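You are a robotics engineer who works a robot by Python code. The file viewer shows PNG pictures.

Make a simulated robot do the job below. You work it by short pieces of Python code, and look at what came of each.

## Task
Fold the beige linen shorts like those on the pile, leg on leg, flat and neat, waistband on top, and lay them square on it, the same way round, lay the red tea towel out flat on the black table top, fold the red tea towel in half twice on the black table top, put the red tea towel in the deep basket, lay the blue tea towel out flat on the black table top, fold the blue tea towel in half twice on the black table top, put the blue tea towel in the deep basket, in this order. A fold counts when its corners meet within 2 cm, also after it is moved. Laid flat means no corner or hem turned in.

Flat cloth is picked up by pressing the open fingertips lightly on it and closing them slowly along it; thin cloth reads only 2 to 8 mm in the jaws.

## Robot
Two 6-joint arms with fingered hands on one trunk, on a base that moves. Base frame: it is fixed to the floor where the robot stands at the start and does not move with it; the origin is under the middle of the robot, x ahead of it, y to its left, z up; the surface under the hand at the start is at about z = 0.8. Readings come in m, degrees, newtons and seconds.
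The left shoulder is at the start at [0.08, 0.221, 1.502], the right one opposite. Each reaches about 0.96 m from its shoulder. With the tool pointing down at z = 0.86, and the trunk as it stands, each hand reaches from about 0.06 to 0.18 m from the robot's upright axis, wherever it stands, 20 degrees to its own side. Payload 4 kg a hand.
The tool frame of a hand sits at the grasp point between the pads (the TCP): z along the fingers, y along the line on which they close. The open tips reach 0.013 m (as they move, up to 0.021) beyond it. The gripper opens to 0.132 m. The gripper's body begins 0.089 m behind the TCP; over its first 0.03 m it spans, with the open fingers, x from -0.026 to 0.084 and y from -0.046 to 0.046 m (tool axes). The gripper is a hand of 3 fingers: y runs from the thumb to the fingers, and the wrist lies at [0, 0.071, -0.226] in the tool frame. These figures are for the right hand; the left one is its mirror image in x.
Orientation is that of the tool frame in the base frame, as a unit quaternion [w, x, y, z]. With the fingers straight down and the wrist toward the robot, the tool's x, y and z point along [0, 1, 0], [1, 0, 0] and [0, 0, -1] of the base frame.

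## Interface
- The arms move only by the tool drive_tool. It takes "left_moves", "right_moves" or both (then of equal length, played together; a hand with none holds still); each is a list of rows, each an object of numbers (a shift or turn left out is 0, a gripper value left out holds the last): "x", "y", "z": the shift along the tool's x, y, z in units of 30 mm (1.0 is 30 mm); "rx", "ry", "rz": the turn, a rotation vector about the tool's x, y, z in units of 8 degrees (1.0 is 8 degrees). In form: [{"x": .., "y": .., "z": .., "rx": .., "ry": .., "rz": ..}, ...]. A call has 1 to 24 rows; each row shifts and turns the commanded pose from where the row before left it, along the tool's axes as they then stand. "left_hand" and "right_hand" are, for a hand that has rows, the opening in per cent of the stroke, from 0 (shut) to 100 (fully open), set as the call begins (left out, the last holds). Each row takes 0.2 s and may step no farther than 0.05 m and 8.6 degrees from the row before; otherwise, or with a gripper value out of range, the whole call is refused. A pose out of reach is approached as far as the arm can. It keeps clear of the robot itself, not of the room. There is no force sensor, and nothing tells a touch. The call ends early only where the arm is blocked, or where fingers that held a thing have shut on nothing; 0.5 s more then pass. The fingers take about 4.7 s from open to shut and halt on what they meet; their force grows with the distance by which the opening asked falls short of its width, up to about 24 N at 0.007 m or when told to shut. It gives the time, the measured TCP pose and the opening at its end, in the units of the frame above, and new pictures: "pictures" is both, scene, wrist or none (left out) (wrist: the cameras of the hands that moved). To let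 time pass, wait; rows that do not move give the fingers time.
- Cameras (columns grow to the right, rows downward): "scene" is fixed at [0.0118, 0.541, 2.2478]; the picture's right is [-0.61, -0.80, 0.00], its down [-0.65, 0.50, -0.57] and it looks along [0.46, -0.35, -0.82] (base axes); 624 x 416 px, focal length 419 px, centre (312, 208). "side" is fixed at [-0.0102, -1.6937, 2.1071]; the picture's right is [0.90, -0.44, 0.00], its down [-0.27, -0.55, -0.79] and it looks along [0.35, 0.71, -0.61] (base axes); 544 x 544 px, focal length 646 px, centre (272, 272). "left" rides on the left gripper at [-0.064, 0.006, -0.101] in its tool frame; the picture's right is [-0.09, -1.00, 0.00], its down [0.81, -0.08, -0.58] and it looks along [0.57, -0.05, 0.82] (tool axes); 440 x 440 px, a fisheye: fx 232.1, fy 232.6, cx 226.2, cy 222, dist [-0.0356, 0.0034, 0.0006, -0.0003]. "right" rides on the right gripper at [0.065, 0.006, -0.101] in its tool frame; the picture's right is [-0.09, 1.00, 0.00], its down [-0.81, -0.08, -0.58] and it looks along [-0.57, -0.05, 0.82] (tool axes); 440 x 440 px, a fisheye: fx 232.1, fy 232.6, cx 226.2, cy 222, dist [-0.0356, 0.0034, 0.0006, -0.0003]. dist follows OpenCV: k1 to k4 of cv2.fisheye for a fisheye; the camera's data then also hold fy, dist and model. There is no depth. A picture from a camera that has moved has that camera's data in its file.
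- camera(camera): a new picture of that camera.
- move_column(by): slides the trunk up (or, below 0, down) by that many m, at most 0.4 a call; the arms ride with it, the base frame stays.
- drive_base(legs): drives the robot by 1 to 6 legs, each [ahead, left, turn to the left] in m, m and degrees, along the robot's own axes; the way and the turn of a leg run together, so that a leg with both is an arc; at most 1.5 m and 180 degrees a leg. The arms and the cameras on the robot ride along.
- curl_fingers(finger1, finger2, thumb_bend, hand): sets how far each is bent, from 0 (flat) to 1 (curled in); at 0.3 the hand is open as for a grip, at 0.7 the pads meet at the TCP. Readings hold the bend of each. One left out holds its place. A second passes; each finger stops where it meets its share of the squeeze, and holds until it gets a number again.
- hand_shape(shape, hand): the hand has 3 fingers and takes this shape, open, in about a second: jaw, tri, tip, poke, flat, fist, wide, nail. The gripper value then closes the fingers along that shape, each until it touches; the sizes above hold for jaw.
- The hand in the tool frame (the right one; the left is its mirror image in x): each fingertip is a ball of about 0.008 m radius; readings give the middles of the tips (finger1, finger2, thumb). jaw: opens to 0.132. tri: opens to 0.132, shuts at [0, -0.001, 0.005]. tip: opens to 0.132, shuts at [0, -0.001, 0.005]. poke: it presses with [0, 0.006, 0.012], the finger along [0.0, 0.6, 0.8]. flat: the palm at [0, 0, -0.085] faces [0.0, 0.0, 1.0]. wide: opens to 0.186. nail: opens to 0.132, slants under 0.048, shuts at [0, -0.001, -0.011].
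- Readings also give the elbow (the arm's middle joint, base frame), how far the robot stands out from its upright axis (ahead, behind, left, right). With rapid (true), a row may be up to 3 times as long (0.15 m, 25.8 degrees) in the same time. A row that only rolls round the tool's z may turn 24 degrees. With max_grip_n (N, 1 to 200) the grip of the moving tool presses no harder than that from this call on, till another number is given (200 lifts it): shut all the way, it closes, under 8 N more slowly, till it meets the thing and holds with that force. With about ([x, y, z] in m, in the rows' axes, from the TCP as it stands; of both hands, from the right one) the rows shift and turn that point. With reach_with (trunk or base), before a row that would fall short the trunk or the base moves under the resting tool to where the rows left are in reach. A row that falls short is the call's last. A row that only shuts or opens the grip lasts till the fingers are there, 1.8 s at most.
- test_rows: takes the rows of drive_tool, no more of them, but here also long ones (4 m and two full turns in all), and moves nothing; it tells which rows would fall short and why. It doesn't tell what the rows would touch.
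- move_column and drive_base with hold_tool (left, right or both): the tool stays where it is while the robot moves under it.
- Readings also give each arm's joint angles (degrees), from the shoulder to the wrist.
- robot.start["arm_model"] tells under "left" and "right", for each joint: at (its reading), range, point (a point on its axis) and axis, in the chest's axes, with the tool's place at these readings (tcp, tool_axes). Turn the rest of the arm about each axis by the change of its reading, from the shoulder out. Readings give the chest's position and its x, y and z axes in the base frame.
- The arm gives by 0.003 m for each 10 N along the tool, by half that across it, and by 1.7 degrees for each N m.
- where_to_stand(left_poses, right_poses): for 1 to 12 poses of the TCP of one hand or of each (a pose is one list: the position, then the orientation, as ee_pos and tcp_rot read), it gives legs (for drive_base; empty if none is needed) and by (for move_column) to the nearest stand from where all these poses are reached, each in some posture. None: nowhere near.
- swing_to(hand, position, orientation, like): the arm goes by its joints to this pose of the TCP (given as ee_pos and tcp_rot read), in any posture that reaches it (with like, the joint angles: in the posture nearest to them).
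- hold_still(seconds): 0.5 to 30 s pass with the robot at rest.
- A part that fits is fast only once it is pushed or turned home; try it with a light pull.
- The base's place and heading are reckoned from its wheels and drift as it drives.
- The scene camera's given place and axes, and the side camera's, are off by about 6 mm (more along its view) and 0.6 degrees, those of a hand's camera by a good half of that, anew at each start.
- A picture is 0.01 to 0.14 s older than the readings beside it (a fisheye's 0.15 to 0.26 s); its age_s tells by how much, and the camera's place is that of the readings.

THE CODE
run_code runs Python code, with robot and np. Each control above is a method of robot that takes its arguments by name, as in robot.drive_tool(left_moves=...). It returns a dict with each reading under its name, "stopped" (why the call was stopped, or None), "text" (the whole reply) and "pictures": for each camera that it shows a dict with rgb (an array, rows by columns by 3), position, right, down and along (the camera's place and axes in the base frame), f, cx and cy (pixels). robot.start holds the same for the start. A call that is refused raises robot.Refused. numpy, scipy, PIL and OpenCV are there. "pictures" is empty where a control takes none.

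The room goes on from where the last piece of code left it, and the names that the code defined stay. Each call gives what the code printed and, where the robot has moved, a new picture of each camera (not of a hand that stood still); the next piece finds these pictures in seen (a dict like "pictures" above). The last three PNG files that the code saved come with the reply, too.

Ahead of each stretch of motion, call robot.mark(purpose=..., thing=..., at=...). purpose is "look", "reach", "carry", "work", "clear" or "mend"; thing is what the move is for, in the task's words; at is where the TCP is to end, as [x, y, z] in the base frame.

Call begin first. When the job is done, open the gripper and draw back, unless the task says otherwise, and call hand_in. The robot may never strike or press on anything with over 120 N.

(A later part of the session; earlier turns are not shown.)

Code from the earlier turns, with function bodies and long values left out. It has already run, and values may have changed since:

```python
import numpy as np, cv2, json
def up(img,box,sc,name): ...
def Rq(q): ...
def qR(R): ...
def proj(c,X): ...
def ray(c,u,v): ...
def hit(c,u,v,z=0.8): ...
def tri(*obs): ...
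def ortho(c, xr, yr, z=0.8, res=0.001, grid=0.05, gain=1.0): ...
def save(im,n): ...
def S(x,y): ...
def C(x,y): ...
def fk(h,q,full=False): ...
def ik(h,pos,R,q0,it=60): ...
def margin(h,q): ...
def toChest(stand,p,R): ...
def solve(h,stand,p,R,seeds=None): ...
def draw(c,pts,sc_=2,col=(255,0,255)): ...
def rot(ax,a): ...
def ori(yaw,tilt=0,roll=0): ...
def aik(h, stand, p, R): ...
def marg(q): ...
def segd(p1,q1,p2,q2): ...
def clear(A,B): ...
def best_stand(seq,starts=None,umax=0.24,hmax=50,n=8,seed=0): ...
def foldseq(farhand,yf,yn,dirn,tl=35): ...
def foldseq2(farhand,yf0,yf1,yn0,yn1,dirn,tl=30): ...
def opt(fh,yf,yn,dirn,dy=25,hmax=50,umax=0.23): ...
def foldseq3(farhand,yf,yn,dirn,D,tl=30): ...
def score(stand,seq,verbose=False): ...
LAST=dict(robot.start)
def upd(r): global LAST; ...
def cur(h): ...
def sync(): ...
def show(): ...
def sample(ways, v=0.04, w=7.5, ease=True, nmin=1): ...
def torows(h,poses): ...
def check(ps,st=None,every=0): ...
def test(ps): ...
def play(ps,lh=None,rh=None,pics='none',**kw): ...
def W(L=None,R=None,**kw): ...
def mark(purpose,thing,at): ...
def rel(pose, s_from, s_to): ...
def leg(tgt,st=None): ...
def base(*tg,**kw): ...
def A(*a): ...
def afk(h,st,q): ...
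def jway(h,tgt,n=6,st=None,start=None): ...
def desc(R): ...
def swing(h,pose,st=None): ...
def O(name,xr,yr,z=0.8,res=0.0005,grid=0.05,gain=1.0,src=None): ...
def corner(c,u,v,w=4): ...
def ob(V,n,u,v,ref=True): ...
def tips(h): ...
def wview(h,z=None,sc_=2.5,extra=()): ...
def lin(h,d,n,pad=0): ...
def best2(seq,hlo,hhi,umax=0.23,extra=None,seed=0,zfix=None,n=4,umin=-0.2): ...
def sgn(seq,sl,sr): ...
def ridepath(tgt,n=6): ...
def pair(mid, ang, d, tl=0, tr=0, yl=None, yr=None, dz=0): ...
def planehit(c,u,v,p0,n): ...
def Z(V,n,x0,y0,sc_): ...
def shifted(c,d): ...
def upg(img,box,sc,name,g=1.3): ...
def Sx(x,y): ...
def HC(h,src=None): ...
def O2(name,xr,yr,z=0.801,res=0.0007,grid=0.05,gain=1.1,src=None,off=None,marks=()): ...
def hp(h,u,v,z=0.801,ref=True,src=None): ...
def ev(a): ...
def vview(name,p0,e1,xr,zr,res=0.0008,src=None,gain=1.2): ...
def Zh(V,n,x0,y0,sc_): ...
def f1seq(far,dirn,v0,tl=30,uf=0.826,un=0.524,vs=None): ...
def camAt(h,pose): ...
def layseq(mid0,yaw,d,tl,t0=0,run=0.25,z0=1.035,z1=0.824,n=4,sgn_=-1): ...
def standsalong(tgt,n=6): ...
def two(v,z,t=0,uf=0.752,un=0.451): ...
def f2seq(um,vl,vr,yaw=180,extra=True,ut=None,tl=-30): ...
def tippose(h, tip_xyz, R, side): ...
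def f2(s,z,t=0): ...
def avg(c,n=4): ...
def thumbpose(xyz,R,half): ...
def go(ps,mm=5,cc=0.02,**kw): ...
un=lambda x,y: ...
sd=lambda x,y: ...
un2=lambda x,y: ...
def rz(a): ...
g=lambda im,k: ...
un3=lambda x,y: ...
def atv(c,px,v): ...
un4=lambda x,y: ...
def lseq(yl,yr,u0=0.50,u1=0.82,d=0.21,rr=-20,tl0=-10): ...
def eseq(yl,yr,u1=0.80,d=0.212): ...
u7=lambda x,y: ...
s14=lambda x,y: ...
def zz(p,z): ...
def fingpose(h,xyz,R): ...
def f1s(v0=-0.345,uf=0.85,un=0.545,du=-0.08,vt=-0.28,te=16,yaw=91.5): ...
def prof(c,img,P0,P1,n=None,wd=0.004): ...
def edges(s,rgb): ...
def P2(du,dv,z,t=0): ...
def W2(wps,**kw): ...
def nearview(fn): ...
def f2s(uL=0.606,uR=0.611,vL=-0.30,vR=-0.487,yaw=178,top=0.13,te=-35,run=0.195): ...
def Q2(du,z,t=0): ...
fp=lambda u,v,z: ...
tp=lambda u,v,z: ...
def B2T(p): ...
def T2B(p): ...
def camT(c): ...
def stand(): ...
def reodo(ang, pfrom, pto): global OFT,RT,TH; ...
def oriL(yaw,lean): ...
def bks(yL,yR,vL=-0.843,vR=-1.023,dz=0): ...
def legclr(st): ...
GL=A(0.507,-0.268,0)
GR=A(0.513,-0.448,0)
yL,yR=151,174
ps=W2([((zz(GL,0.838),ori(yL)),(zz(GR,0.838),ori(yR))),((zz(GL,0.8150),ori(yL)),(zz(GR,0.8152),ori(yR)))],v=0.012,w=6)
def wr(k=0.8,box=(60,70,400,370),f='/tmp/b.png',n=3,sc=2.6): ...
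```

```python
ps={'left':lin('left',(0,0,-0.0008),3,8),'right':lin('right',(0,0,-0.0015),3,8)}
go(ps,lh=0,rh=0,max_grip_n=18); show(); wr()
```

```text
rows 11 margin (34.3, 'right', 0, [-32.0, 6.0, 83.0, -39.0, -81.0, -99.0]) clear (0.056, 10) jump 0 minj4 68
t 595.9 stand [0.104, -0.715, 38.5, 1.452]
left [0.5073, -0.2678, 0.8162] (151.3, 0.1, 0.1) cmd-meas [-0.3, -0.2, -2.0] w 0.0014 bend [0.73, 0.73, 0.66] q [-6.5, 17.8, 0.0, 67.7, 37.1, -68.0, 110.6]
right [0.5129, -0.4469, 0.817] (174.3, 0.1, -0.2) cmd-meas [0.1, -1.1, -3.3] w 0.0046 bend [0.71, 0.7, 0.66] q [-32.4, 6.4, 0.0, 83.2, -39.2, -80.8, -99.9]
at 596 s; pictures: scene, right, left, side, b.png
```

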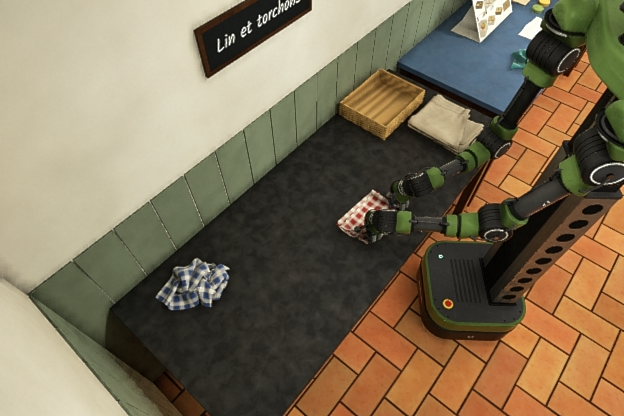

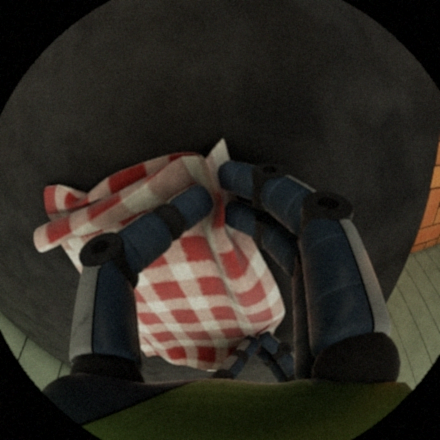

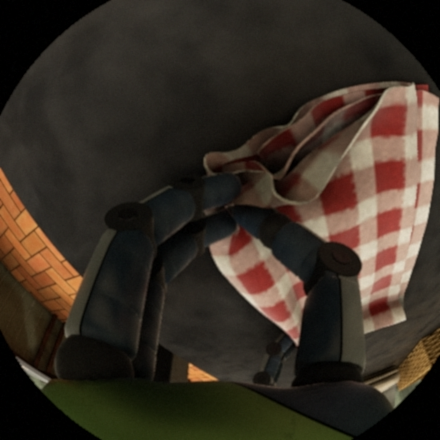

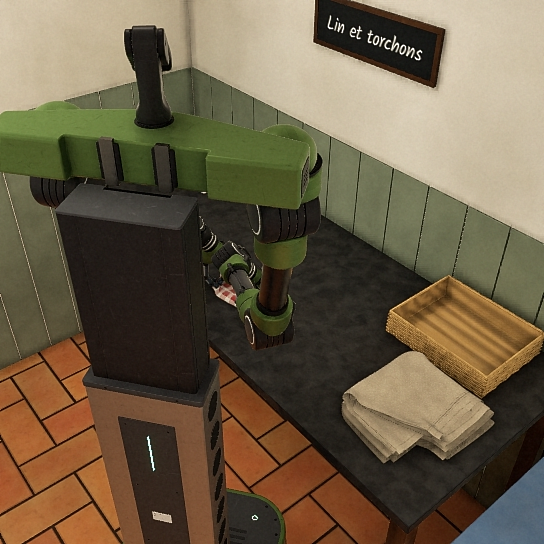

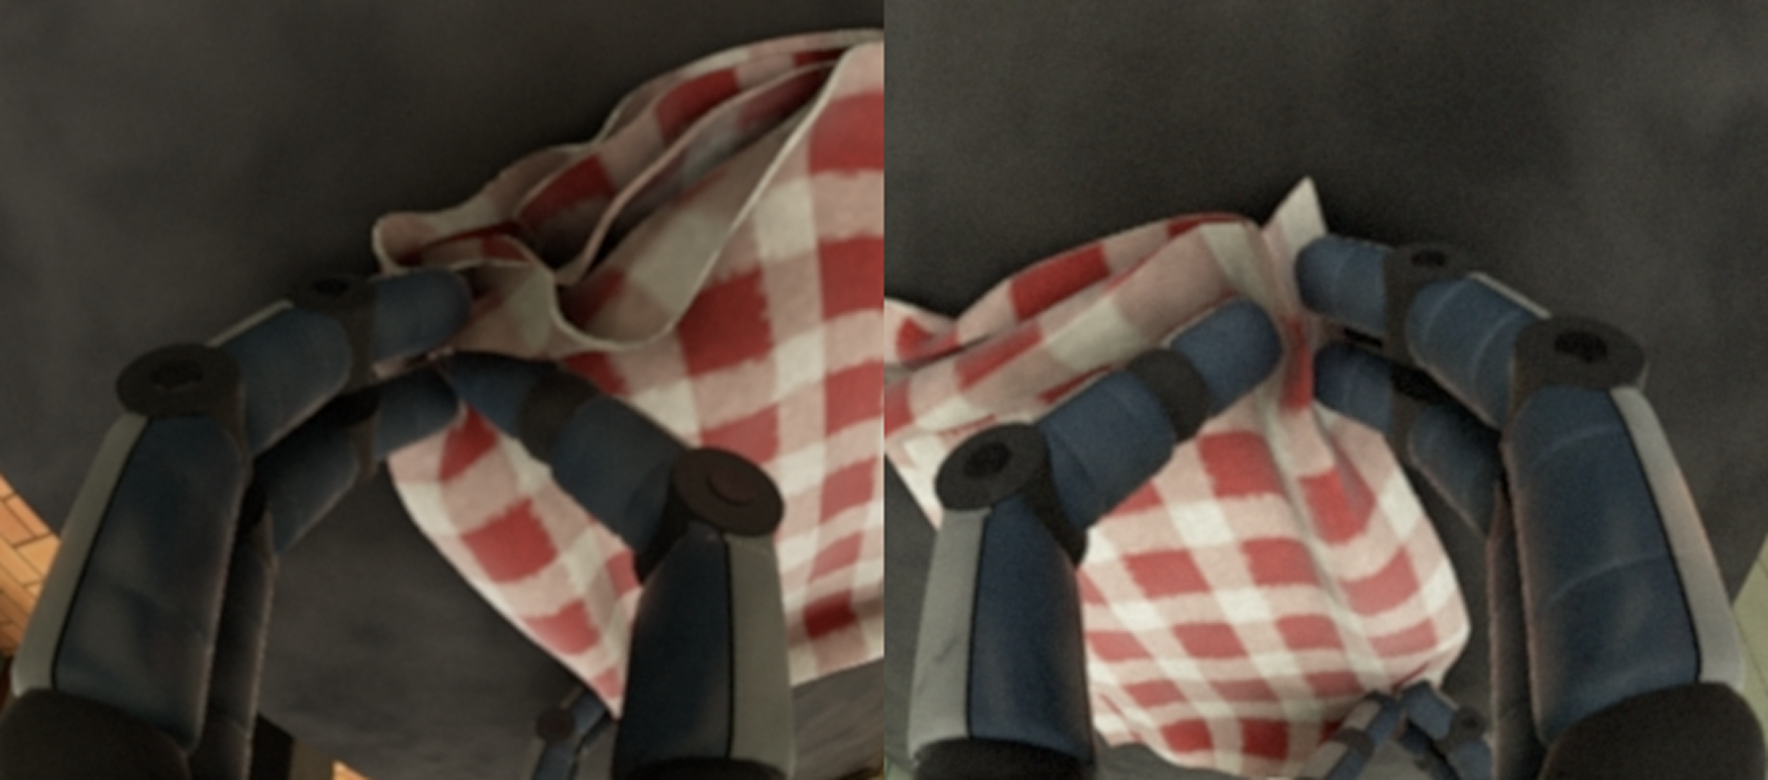

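```python
avg('left',6); avg('right',6)
up(g(seen['left']['rgb'],0.65),(170,60,440,300),5,'/tmp/a.png')
up(g(seen['right']['rgb'],0.65),(20,120,310,380),5,'/tmp/b.png')
a=O2('left',(0.44,0.72),(-0.53,-0.18),z=0.808,res=0.0004,grid=0.02)
b=O2('right',(0.44,0.72),(-0.53,-0.18),z=0.808,res=0.0004,grid=0.02)
save(np.hstack([a,b]),'/tmp/c.png')
print(LAST['left_fingertips'],LAST['right_fingertips'])
```

```text
[[-0.012, -0.0003, 0.0027], [0.012, 0.0004, 0.0044], [-0.0005, -0.0133, 0.0024]] [[0.0118, 0.0063, 0.0048], [-0.0116, 0.0071, 0.0058], [-0.0004, -0.0116, 0.0031]]
at 596 s; pictures: a.png, b.png, c.png
```

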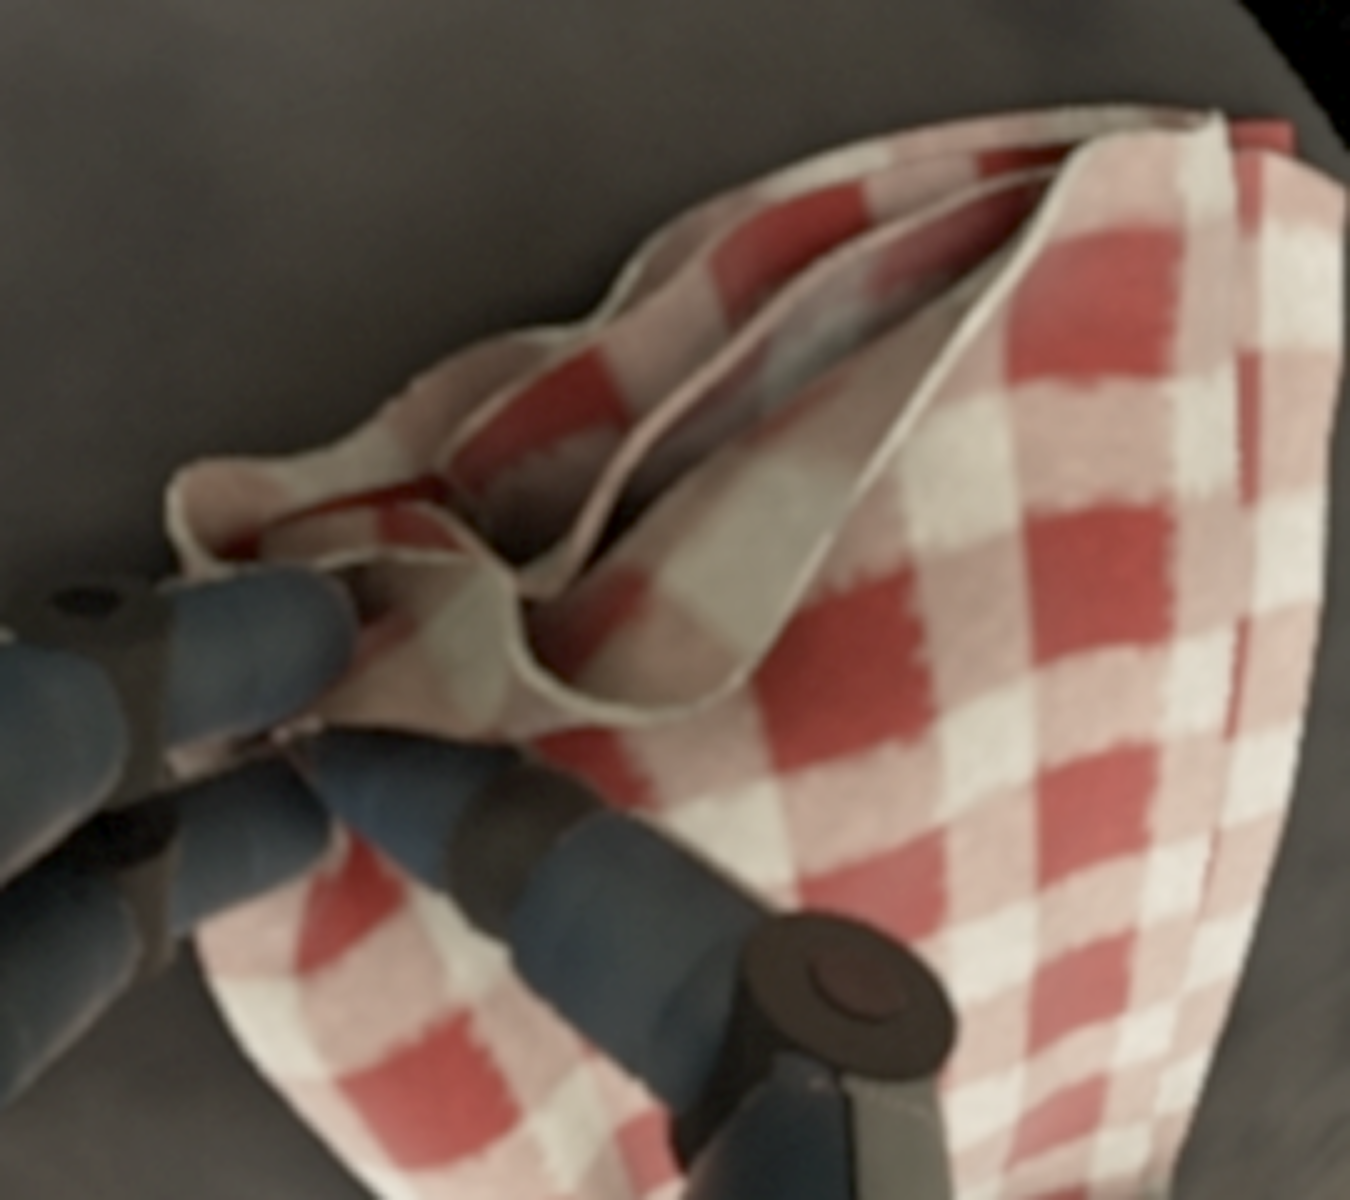

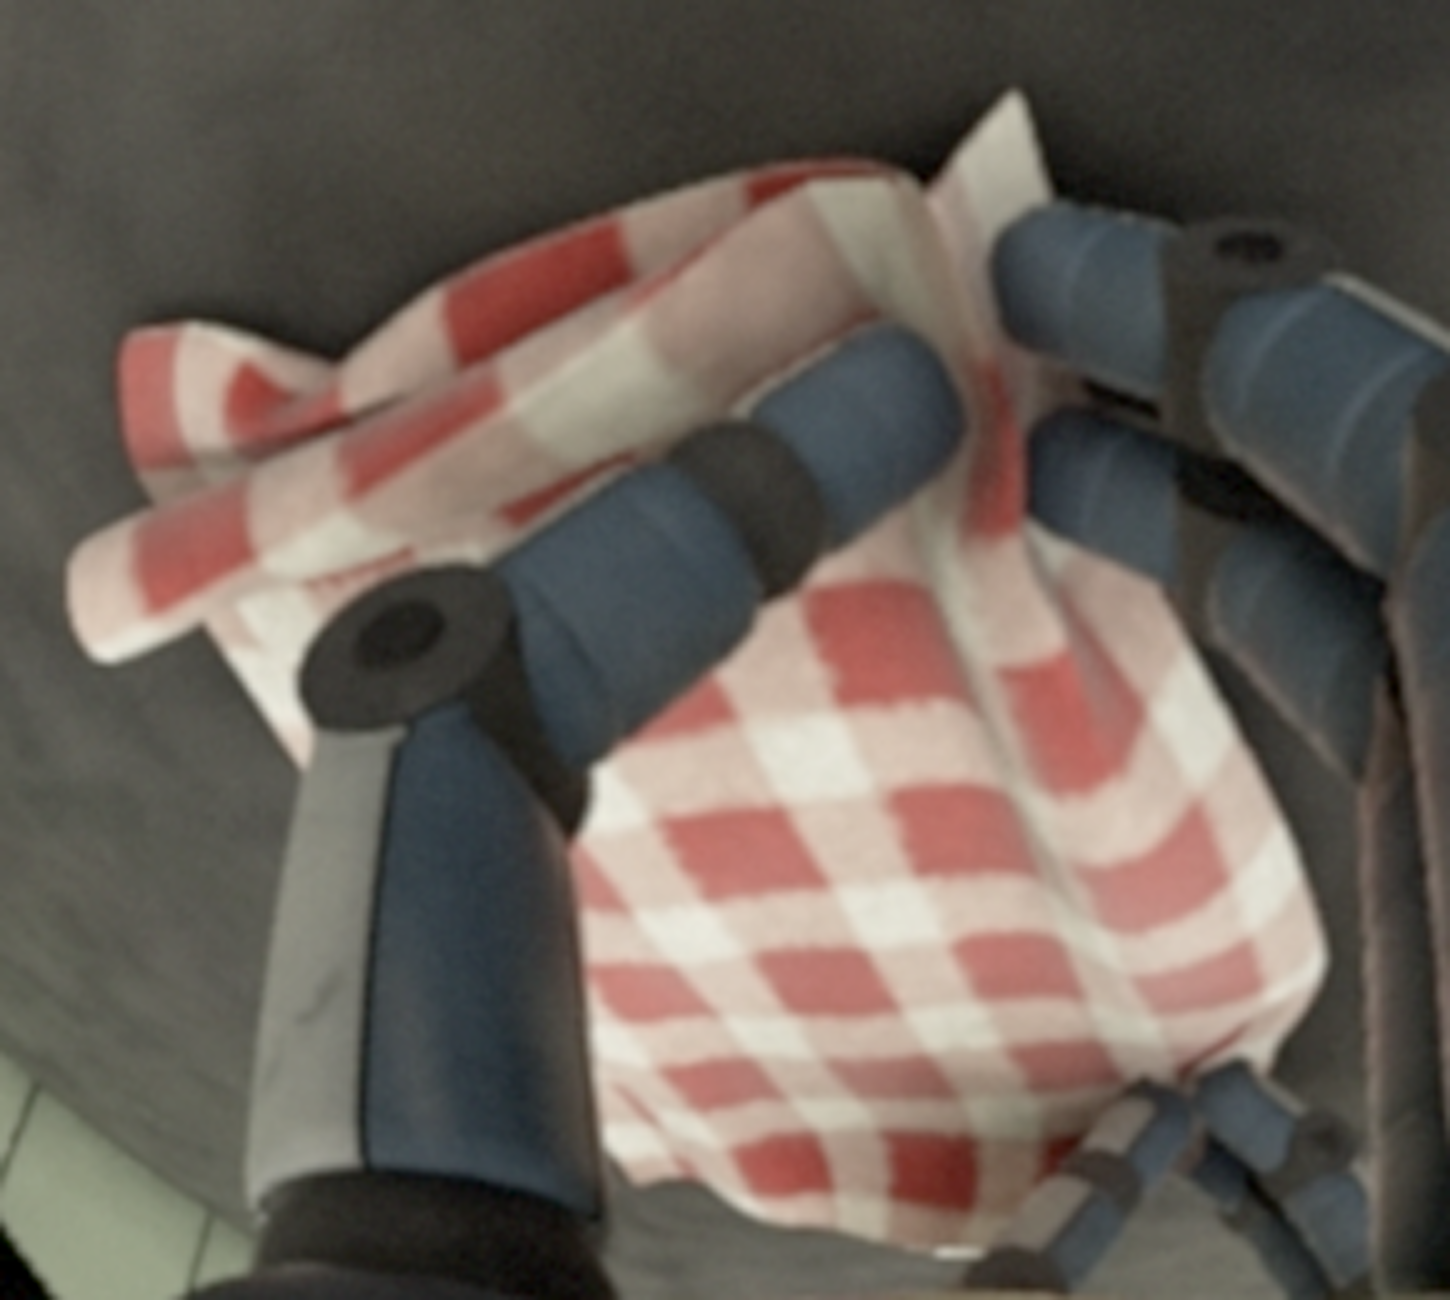

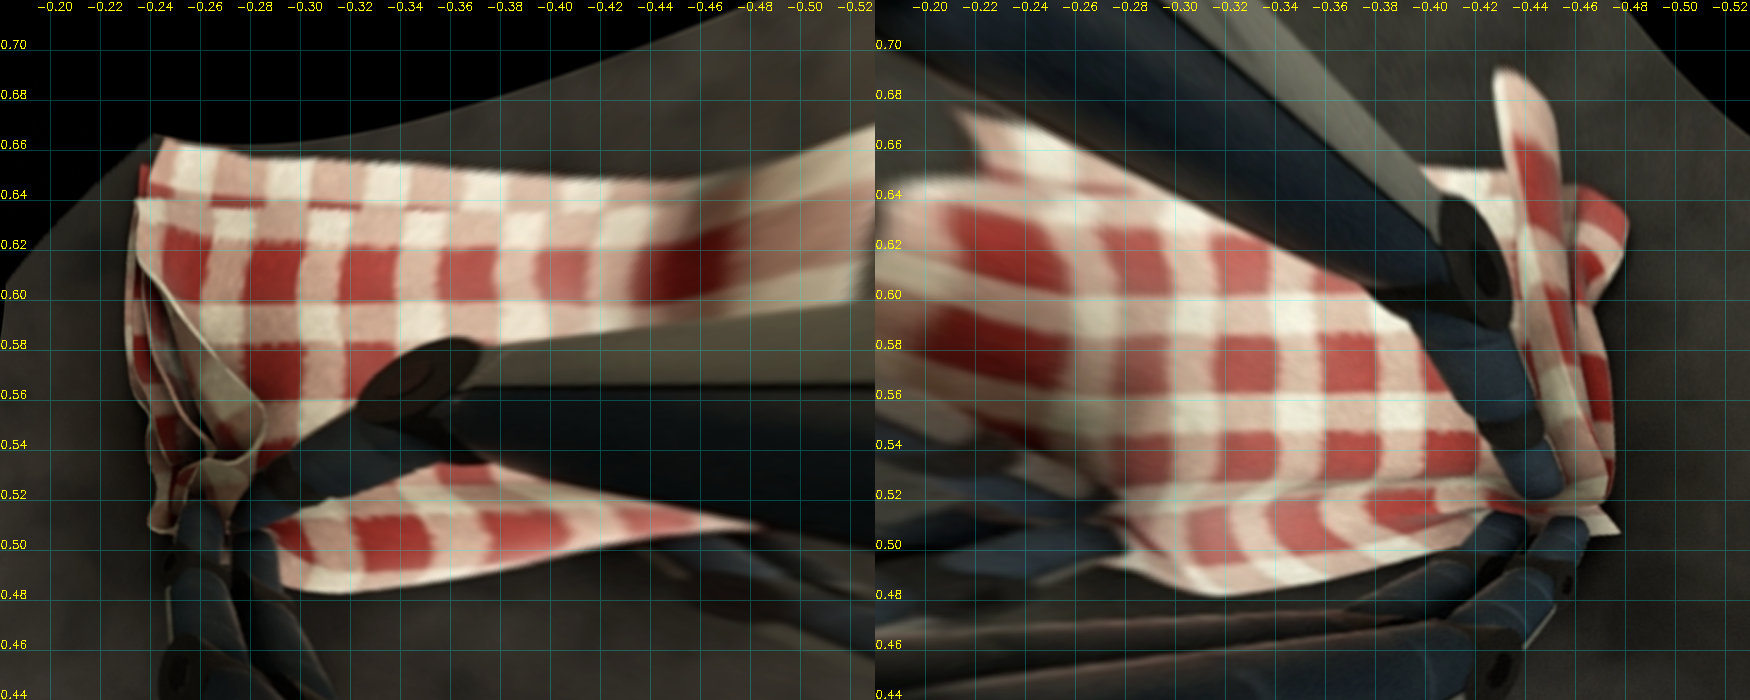

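```python
mark('mend','red tea towel: undo a pinch that caught only the top layer',zz(GR,0.815))
ps={'left':lin('left',(0,0,0.0008),3,8),'right':lin('right',(0,0,0.0015),3,8)}
go(ps,lh=33,rh=33); show(); wr(box=(20,50,440,370),sc=2.2)
def pk(ur=(0.44,0.72),vr=(-0.53,-0.18),z=0.808,res=0.0004,f='/tmp/c.png',grid=0.02):
    save(np.hstack([O2('left',ur,vr,z=z,res=res,grid=grid),O2('right',ur,vr,z=z,res=res,grid=grid)]),f)
pk(); print(tips('left').round(4),tips('right').round(4))
```

```text
rows 11 margin (34.2, 'right', 10, [-32.0, 6.0, 83.0, -39.0, -81.0, -99.0]) clear (0.056, 10) jump 0 minj4 68
t 598.9 stand [0.104, -0.715, 38.5, 1.452]
left [0.5068, -0.2676, 0.8158] (151.5, 0.1, 0.1) cmd-meas [0.2, -0.4, -0.8] w 0.0294 bend [0.6, 0.62, 0.61] q [-6.4, 17.7, 0.0, 68.0, 37.0, -68.0, 110.6]
right [0.5141, -0.4483, 0.8162] (174.3, -0.2, -0.1) cmd-meas [-1.1, 0.3, -1.0] w 0.0438 bend [0.57, 0.57, 0.57] q [-32.4, 6.2, 0.0, 83.2, -39.5, -80.8, -99.8]
[[ 0.4911 -0.2456  0.8105]
 [ 0.4826 -0.2685  0.8104]
 [ 0.5264 -0.2786  0.8117]] [[ 0.4833 -0.4575  0.8108]
 [ 0.4852 -0.4333  0.8109]
 [ 0.5444 -0.4513  0.8122]]
at 599 s; pictures: scene, right, left, side, b.png, c.png
```

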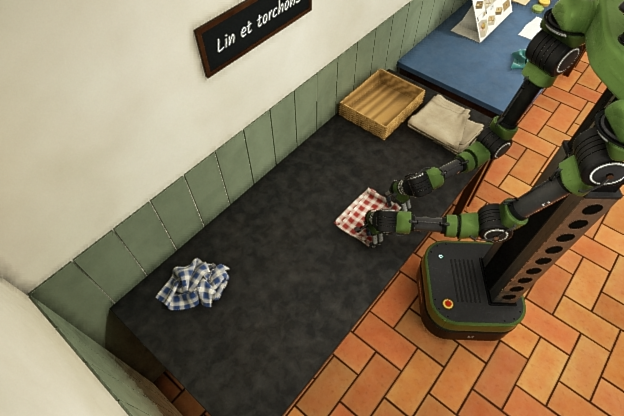

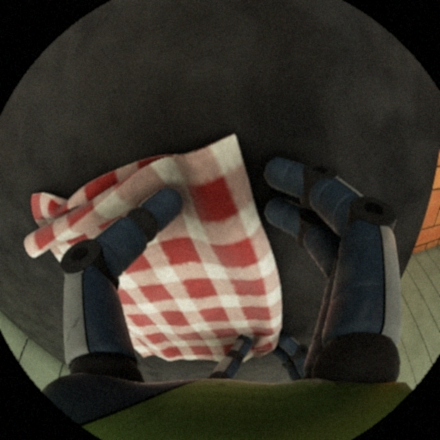

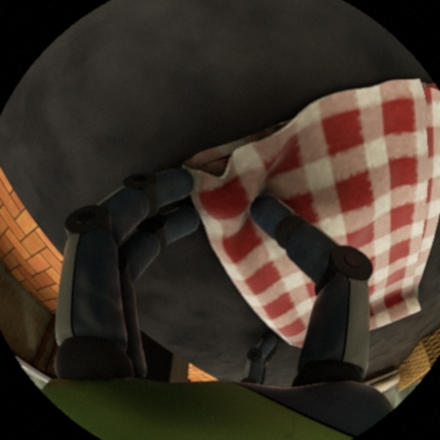

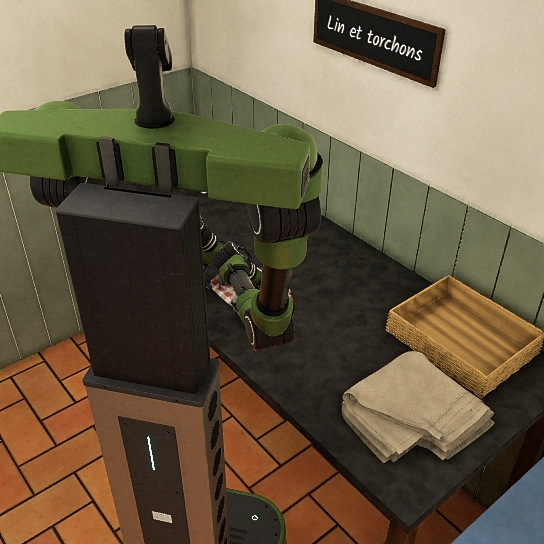

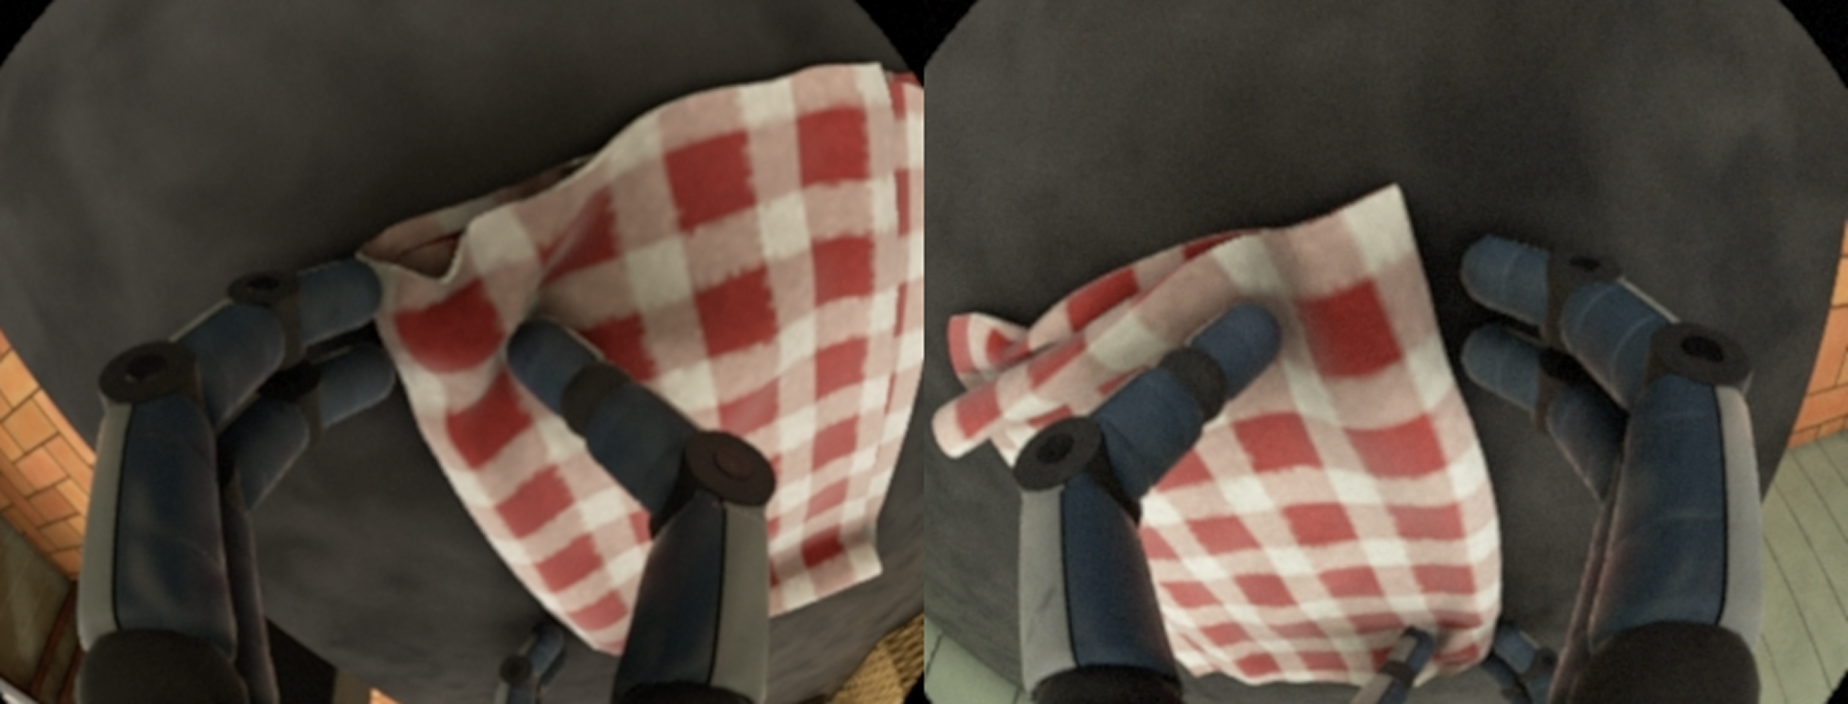

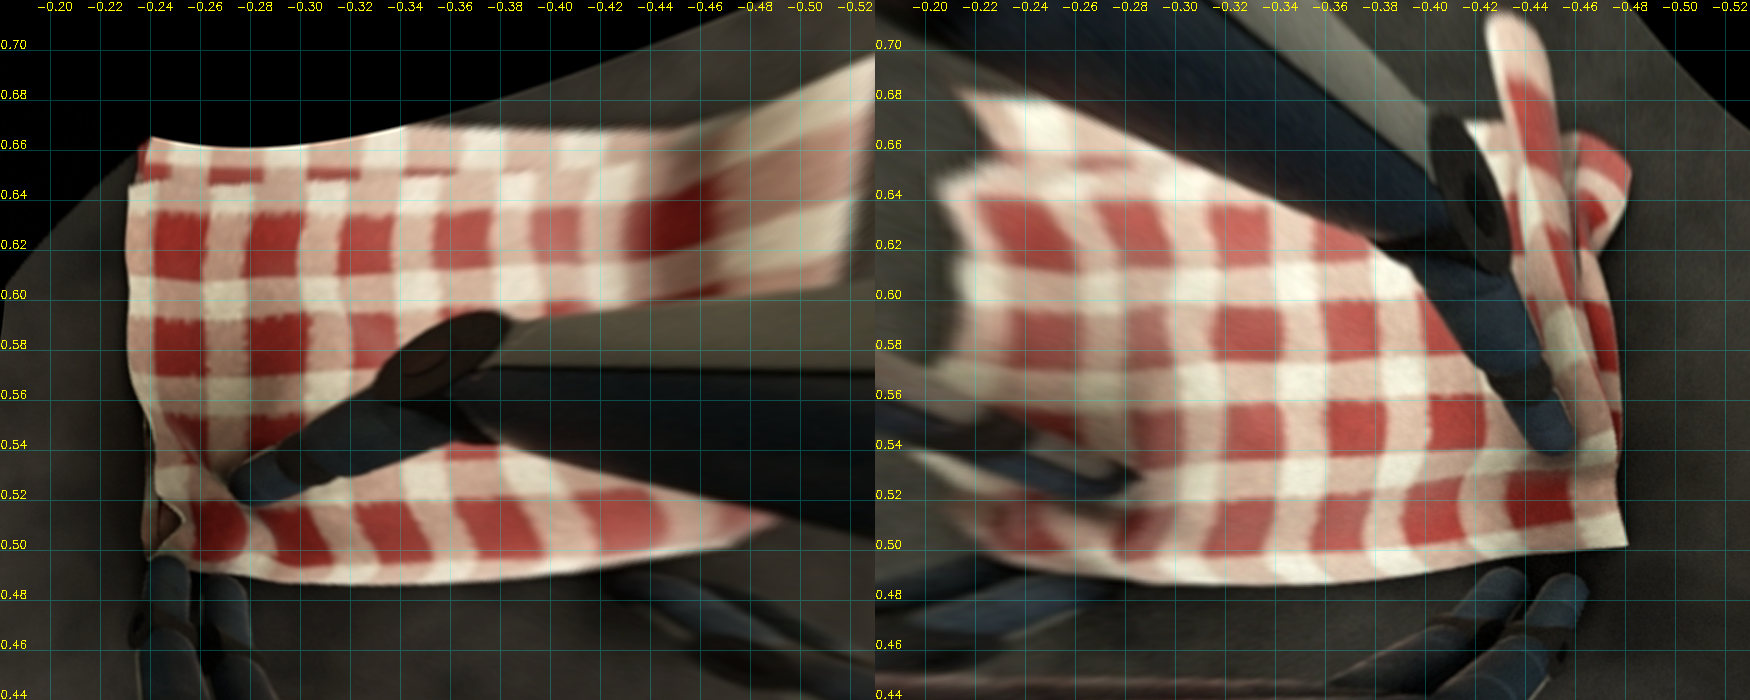

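```python
mark('mend','red tea towel: even up the top layer',(0.635,-0.44,0.86))
ps=W2([((zz(GL,0.835),ori(152)),(zz(GR,0.835),ori(174))),((A(0.55,-0.266,0.865),ori(163)),(A(0.555,-0.443,0.865),ori(176))),((A(0.632,-0.264,0.862),ori(178)),(A(0.634,-0.435,0.862),ori(178)))],v=0.025,w=6)
go(ps,lh=33,rh=33); show(); wr(box=(20,70,440,380),sc=2.2); pk(ur=(0.45,0.71))
```

```text
rows 8 margin (26.6, 'left', 7, [-15.0, 34.0, 49.0, 21.0, -48.0, 145.0]) clear (0.038, 7) jump 6 minj4 49
t 601.0 stand [0.104, -0.715, 38.5, 1.452]
left [0.6329, -0.2642, 0.8624] (178.1, 0.1, -0.1) cmd-meas [-0.9, 0.2, -0.4] w 0.0434 bend [0.57, 0.57, 0.57] q [-15.0, 34.1, 0.0, 50.0, 21.1, -48.8, 145.7]
right [0.6346, -0.4354, 0.8623] (178.0, 0.4, -0.1) cmd-meas [-0.6, 0.4, -0.3] w 0.0435 bend [0.57, 0.57, 0.57] q [-19.0, 15.4, 0.0, 79.1, -34.7, -74.5, -117.1]
at 601 s; pictures: scene, right, left, side, b.png, c.png
```

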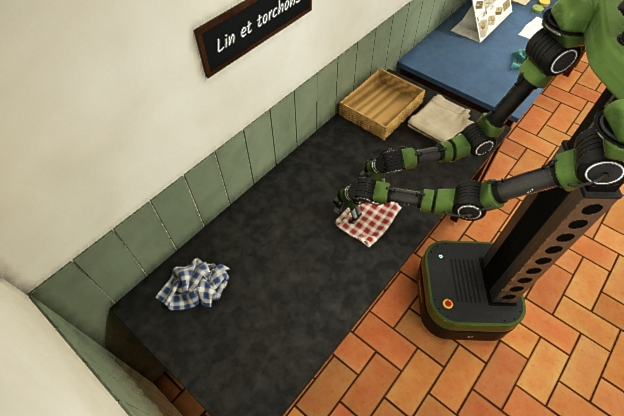

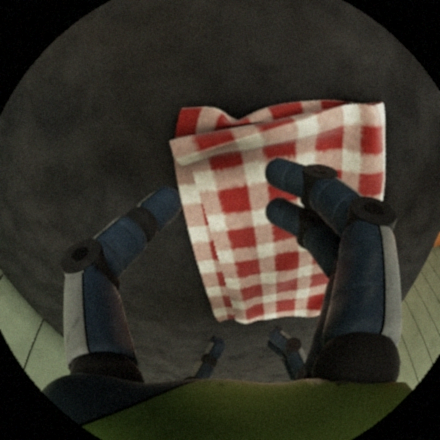

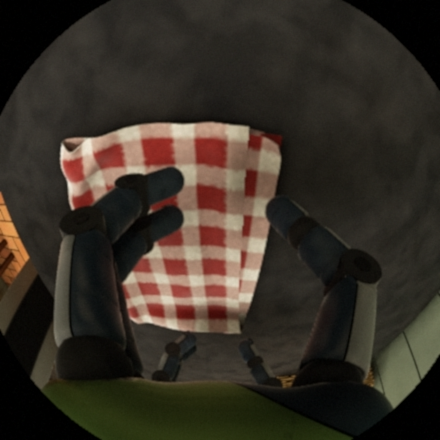

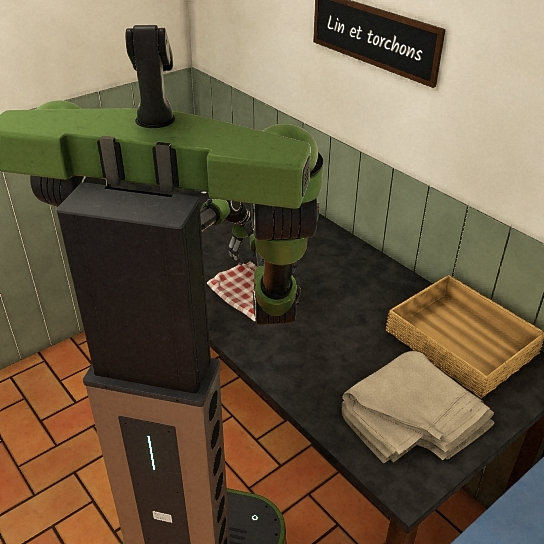

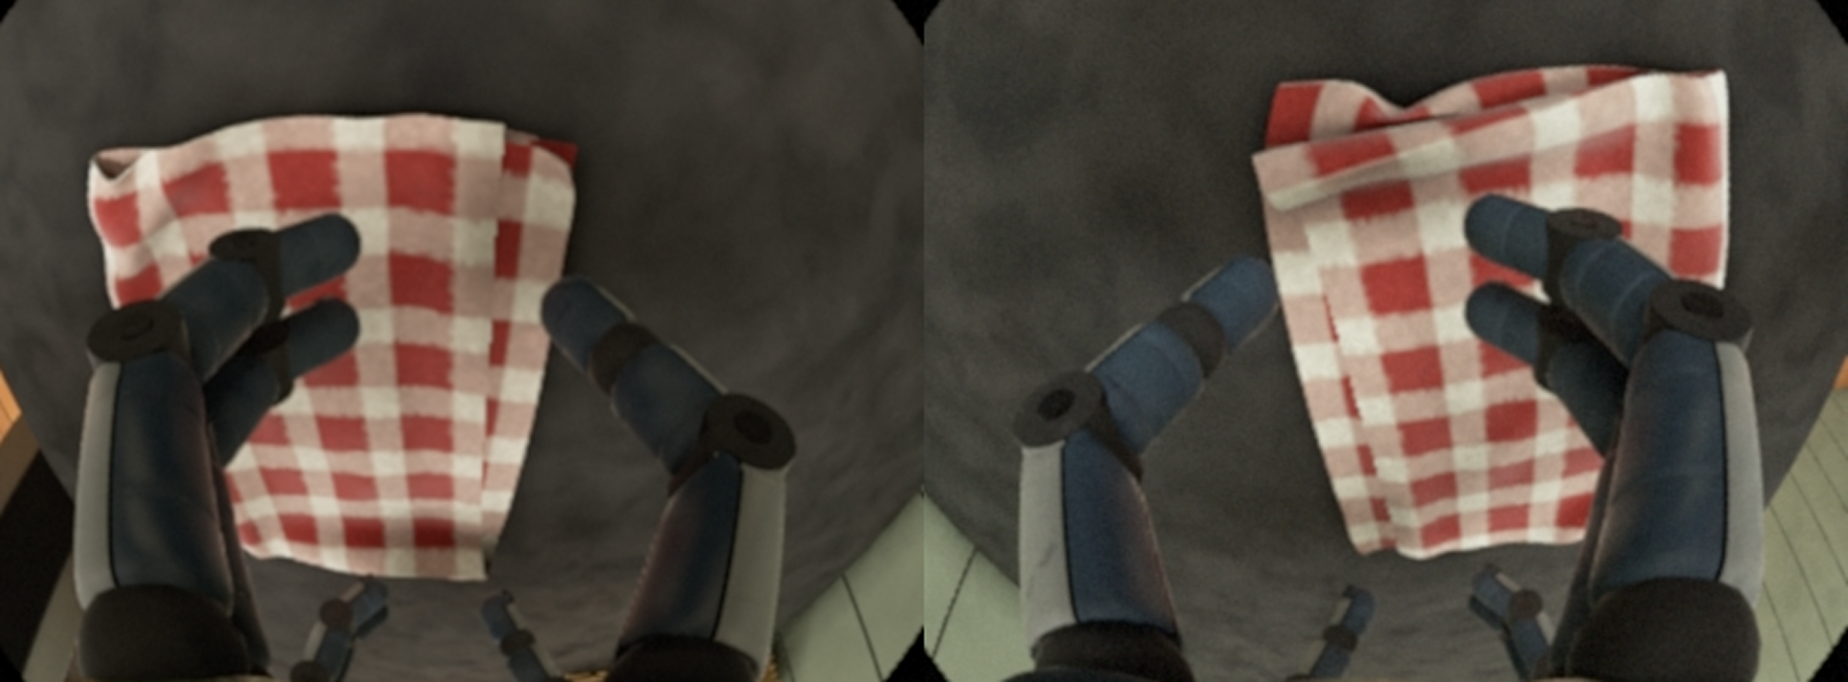

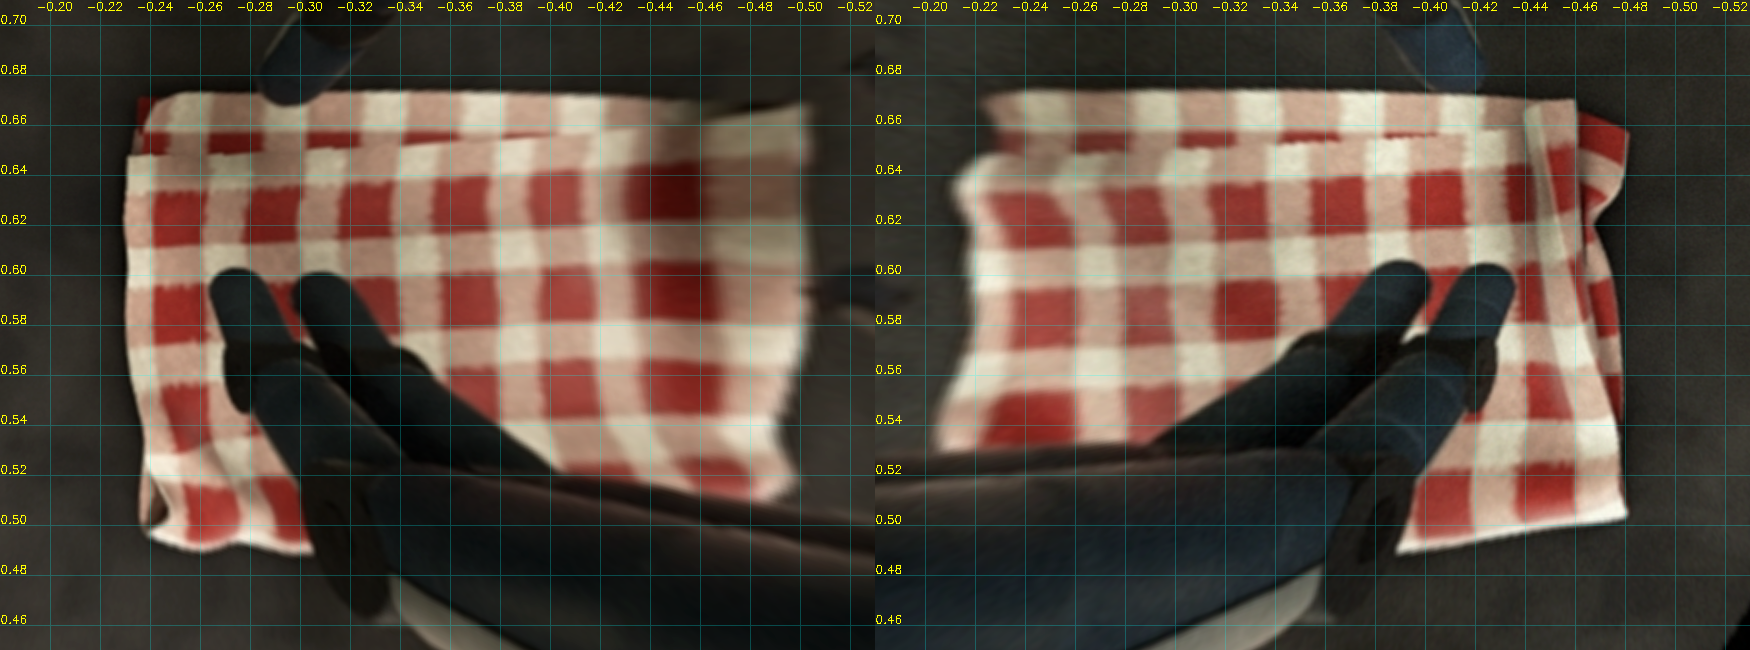

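```python
pL=A(0.6365,-0.257,0); pR=A(0.6375,-0.414,0)
ps=W2([((zz(pL,0.832),ori(180,2.3)),(zz(pR,0.832),ori(178,2.3))),((zz(pL,0.8155),ori(180,2.3)),(zz(pR,0.8157),ori(178,2.3)))],v=0.01,w=6)
go(ps); show(); print(tips('left').round(4),tips('right').round(4)); wr(box=(20,70,440,380),sc=2.2)
```

```text
rows 7 margin (6.0, 'left', 6, [-15.0, 45.0, 20.0, 26.0, -33.0, 139.0]) clear (0.025, 4) jump 6 minj4 20
t 603.1 stand [0.104, -0.715, 38.5, 1.452]
left [0.6385, -0.2563, 0.8163] (-180.0, 2.4, -0.1) cmd-meas [-2.0, -0.7, -0.8] w 0.0438 bend [0.57, 0.57, 0.57] q [-15.0, 46.8, 0.0, 18.6, 26.3, -32.8, 138.6]
right [0.638, -0.4147, 0.8165] (178.0, 2.2, -0.3) cmd-meas [-0.5, 0.7, -0.8] w 0.0435 bend [0.57, 0.57, 0.57] q [-19.1, 20.4, 0.0, 64.6, -34.8, -67.4, -111.7]
[[ 0.6082 -0.2445  0.8122]
 [ 0.6088 -0.2693  0.8125]
 [ 0.6693 -0.2559  0.8113]] [[ 0.6076 -0.4258  0.8123]
 [ 0.608  -0.4015  0.8125]
 [ 0.6687 -0.4157  0.811 ]]
at 603 s; pictures: scene, right, left, side, b.png
```

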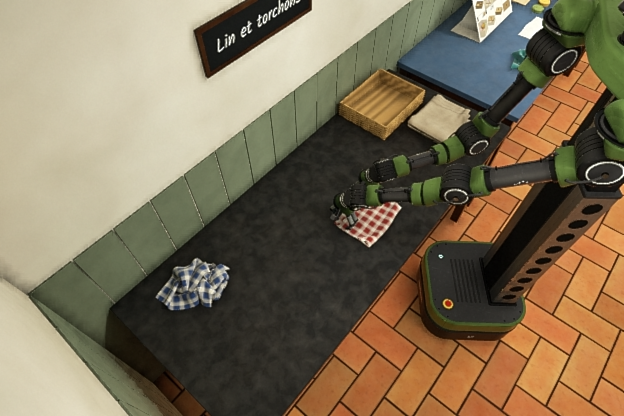

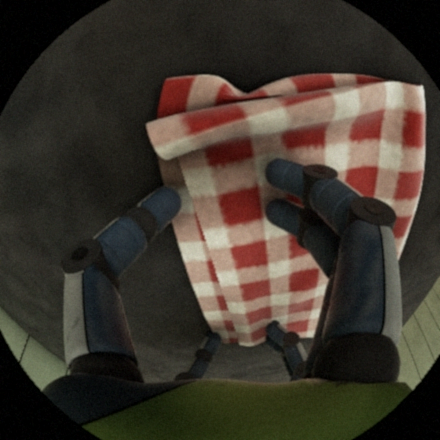

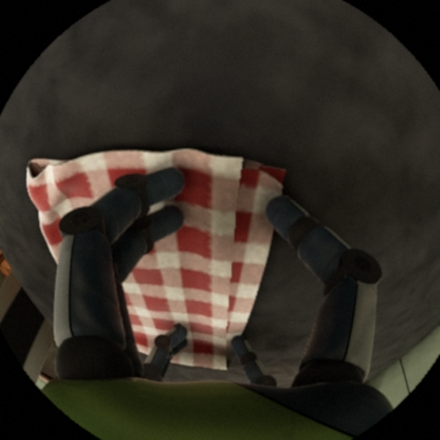

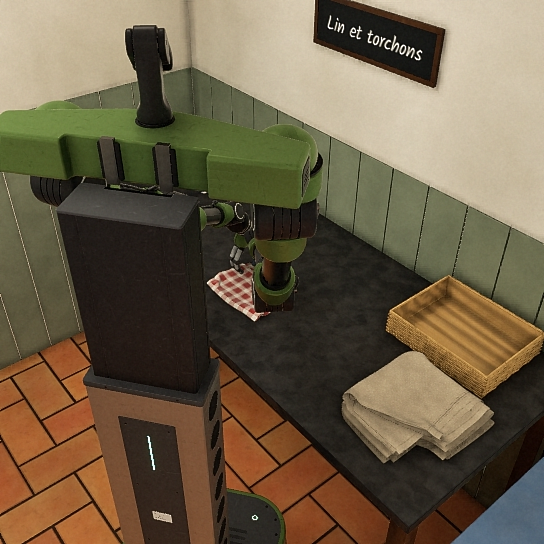

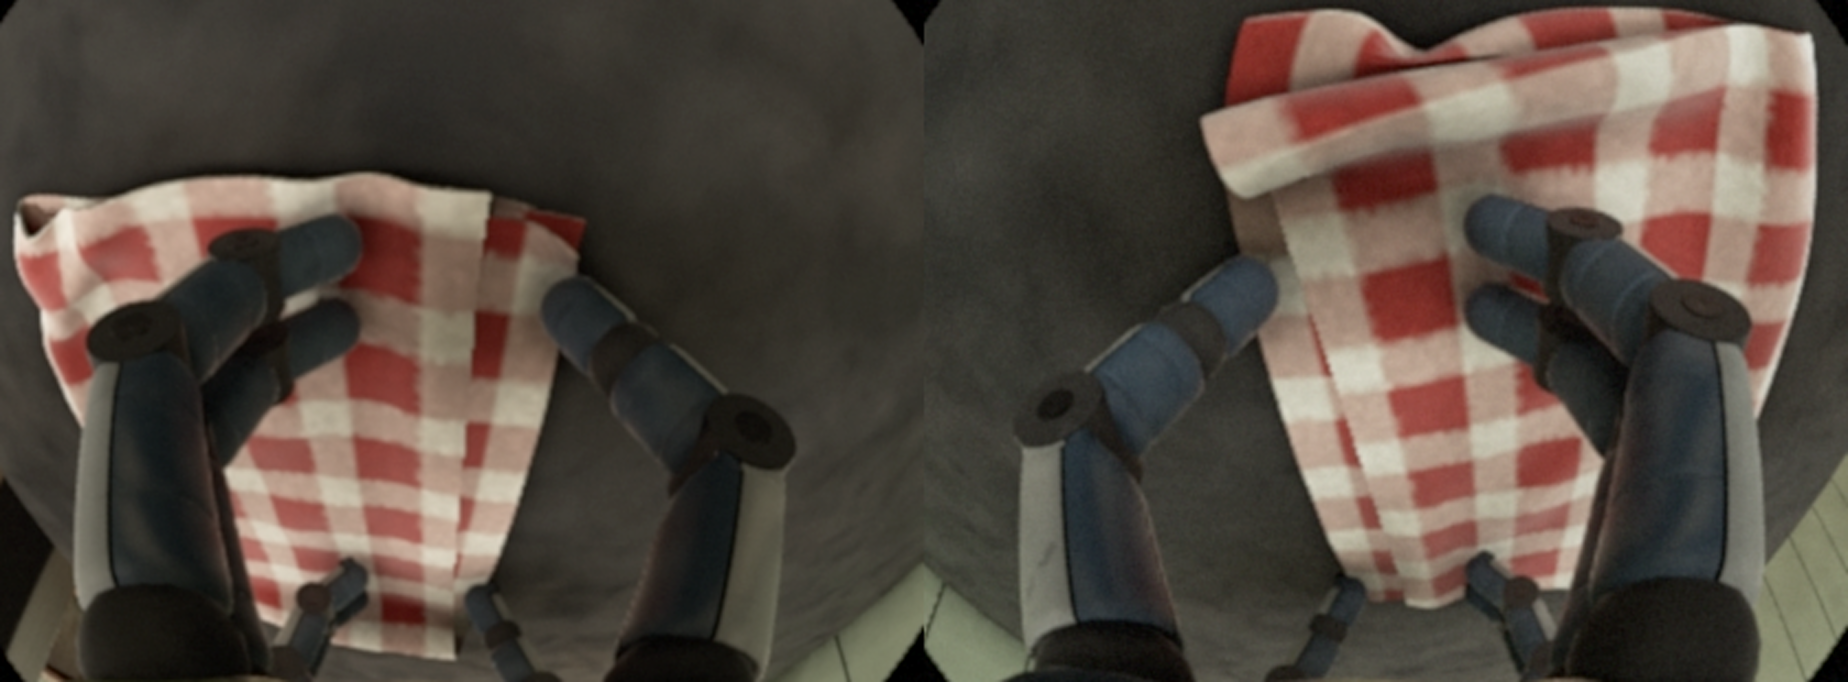

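```python
upd(robot.curl_fingers(finger1=0.66,finger2=0.66,hand='left'))
upd(robot.curl_fingers(finger1=0.62,finger2=0.62,hand='right'))
show(); print(tips('left').round(4),tips('right').round(4)); wr(box=(20,70,440,380),sc=2.2); pk(ur=(0.45,0.71))
```

```text
t 605.5 stand [0.104, -0.715, 38.5, 1.452]
left [0.6386, -0.2558, 0.8172] (-180.0, 2.4, -0.1) cmd-meas [-2.1, -1.2, -1.7] w 0.0342 bend [0.65, 0.66, 0.56] q [-15.0, 46.9, 0.0, 18.5, 26.2, -32.8, 138.6]
right [0.6379, -0.4145, 0.8166] (178.0, 2.3, -0.2) cmd-meas [-0.4, 0.5, -0.9] w 0.0334 bend [0.61, 0.62, 0.6] q [-19.1, 20.5, 0.0, 64.4, -34.7, -67.4, -111.8]
[[ 0.6224 -0.2437  0.8124]
 [ 0.624  -0.2676  0.813 ]
 [ 0.6693 -0.2554  0.8122]] [[ 0.6153 -0.4259  0.8121]
 [ 0.6156 -0.4024  0.8134]
 [ 0.6627 -0.415   0.8132]]
at 606 s; pictures: scene, right, left, side, b.png, c.png
```

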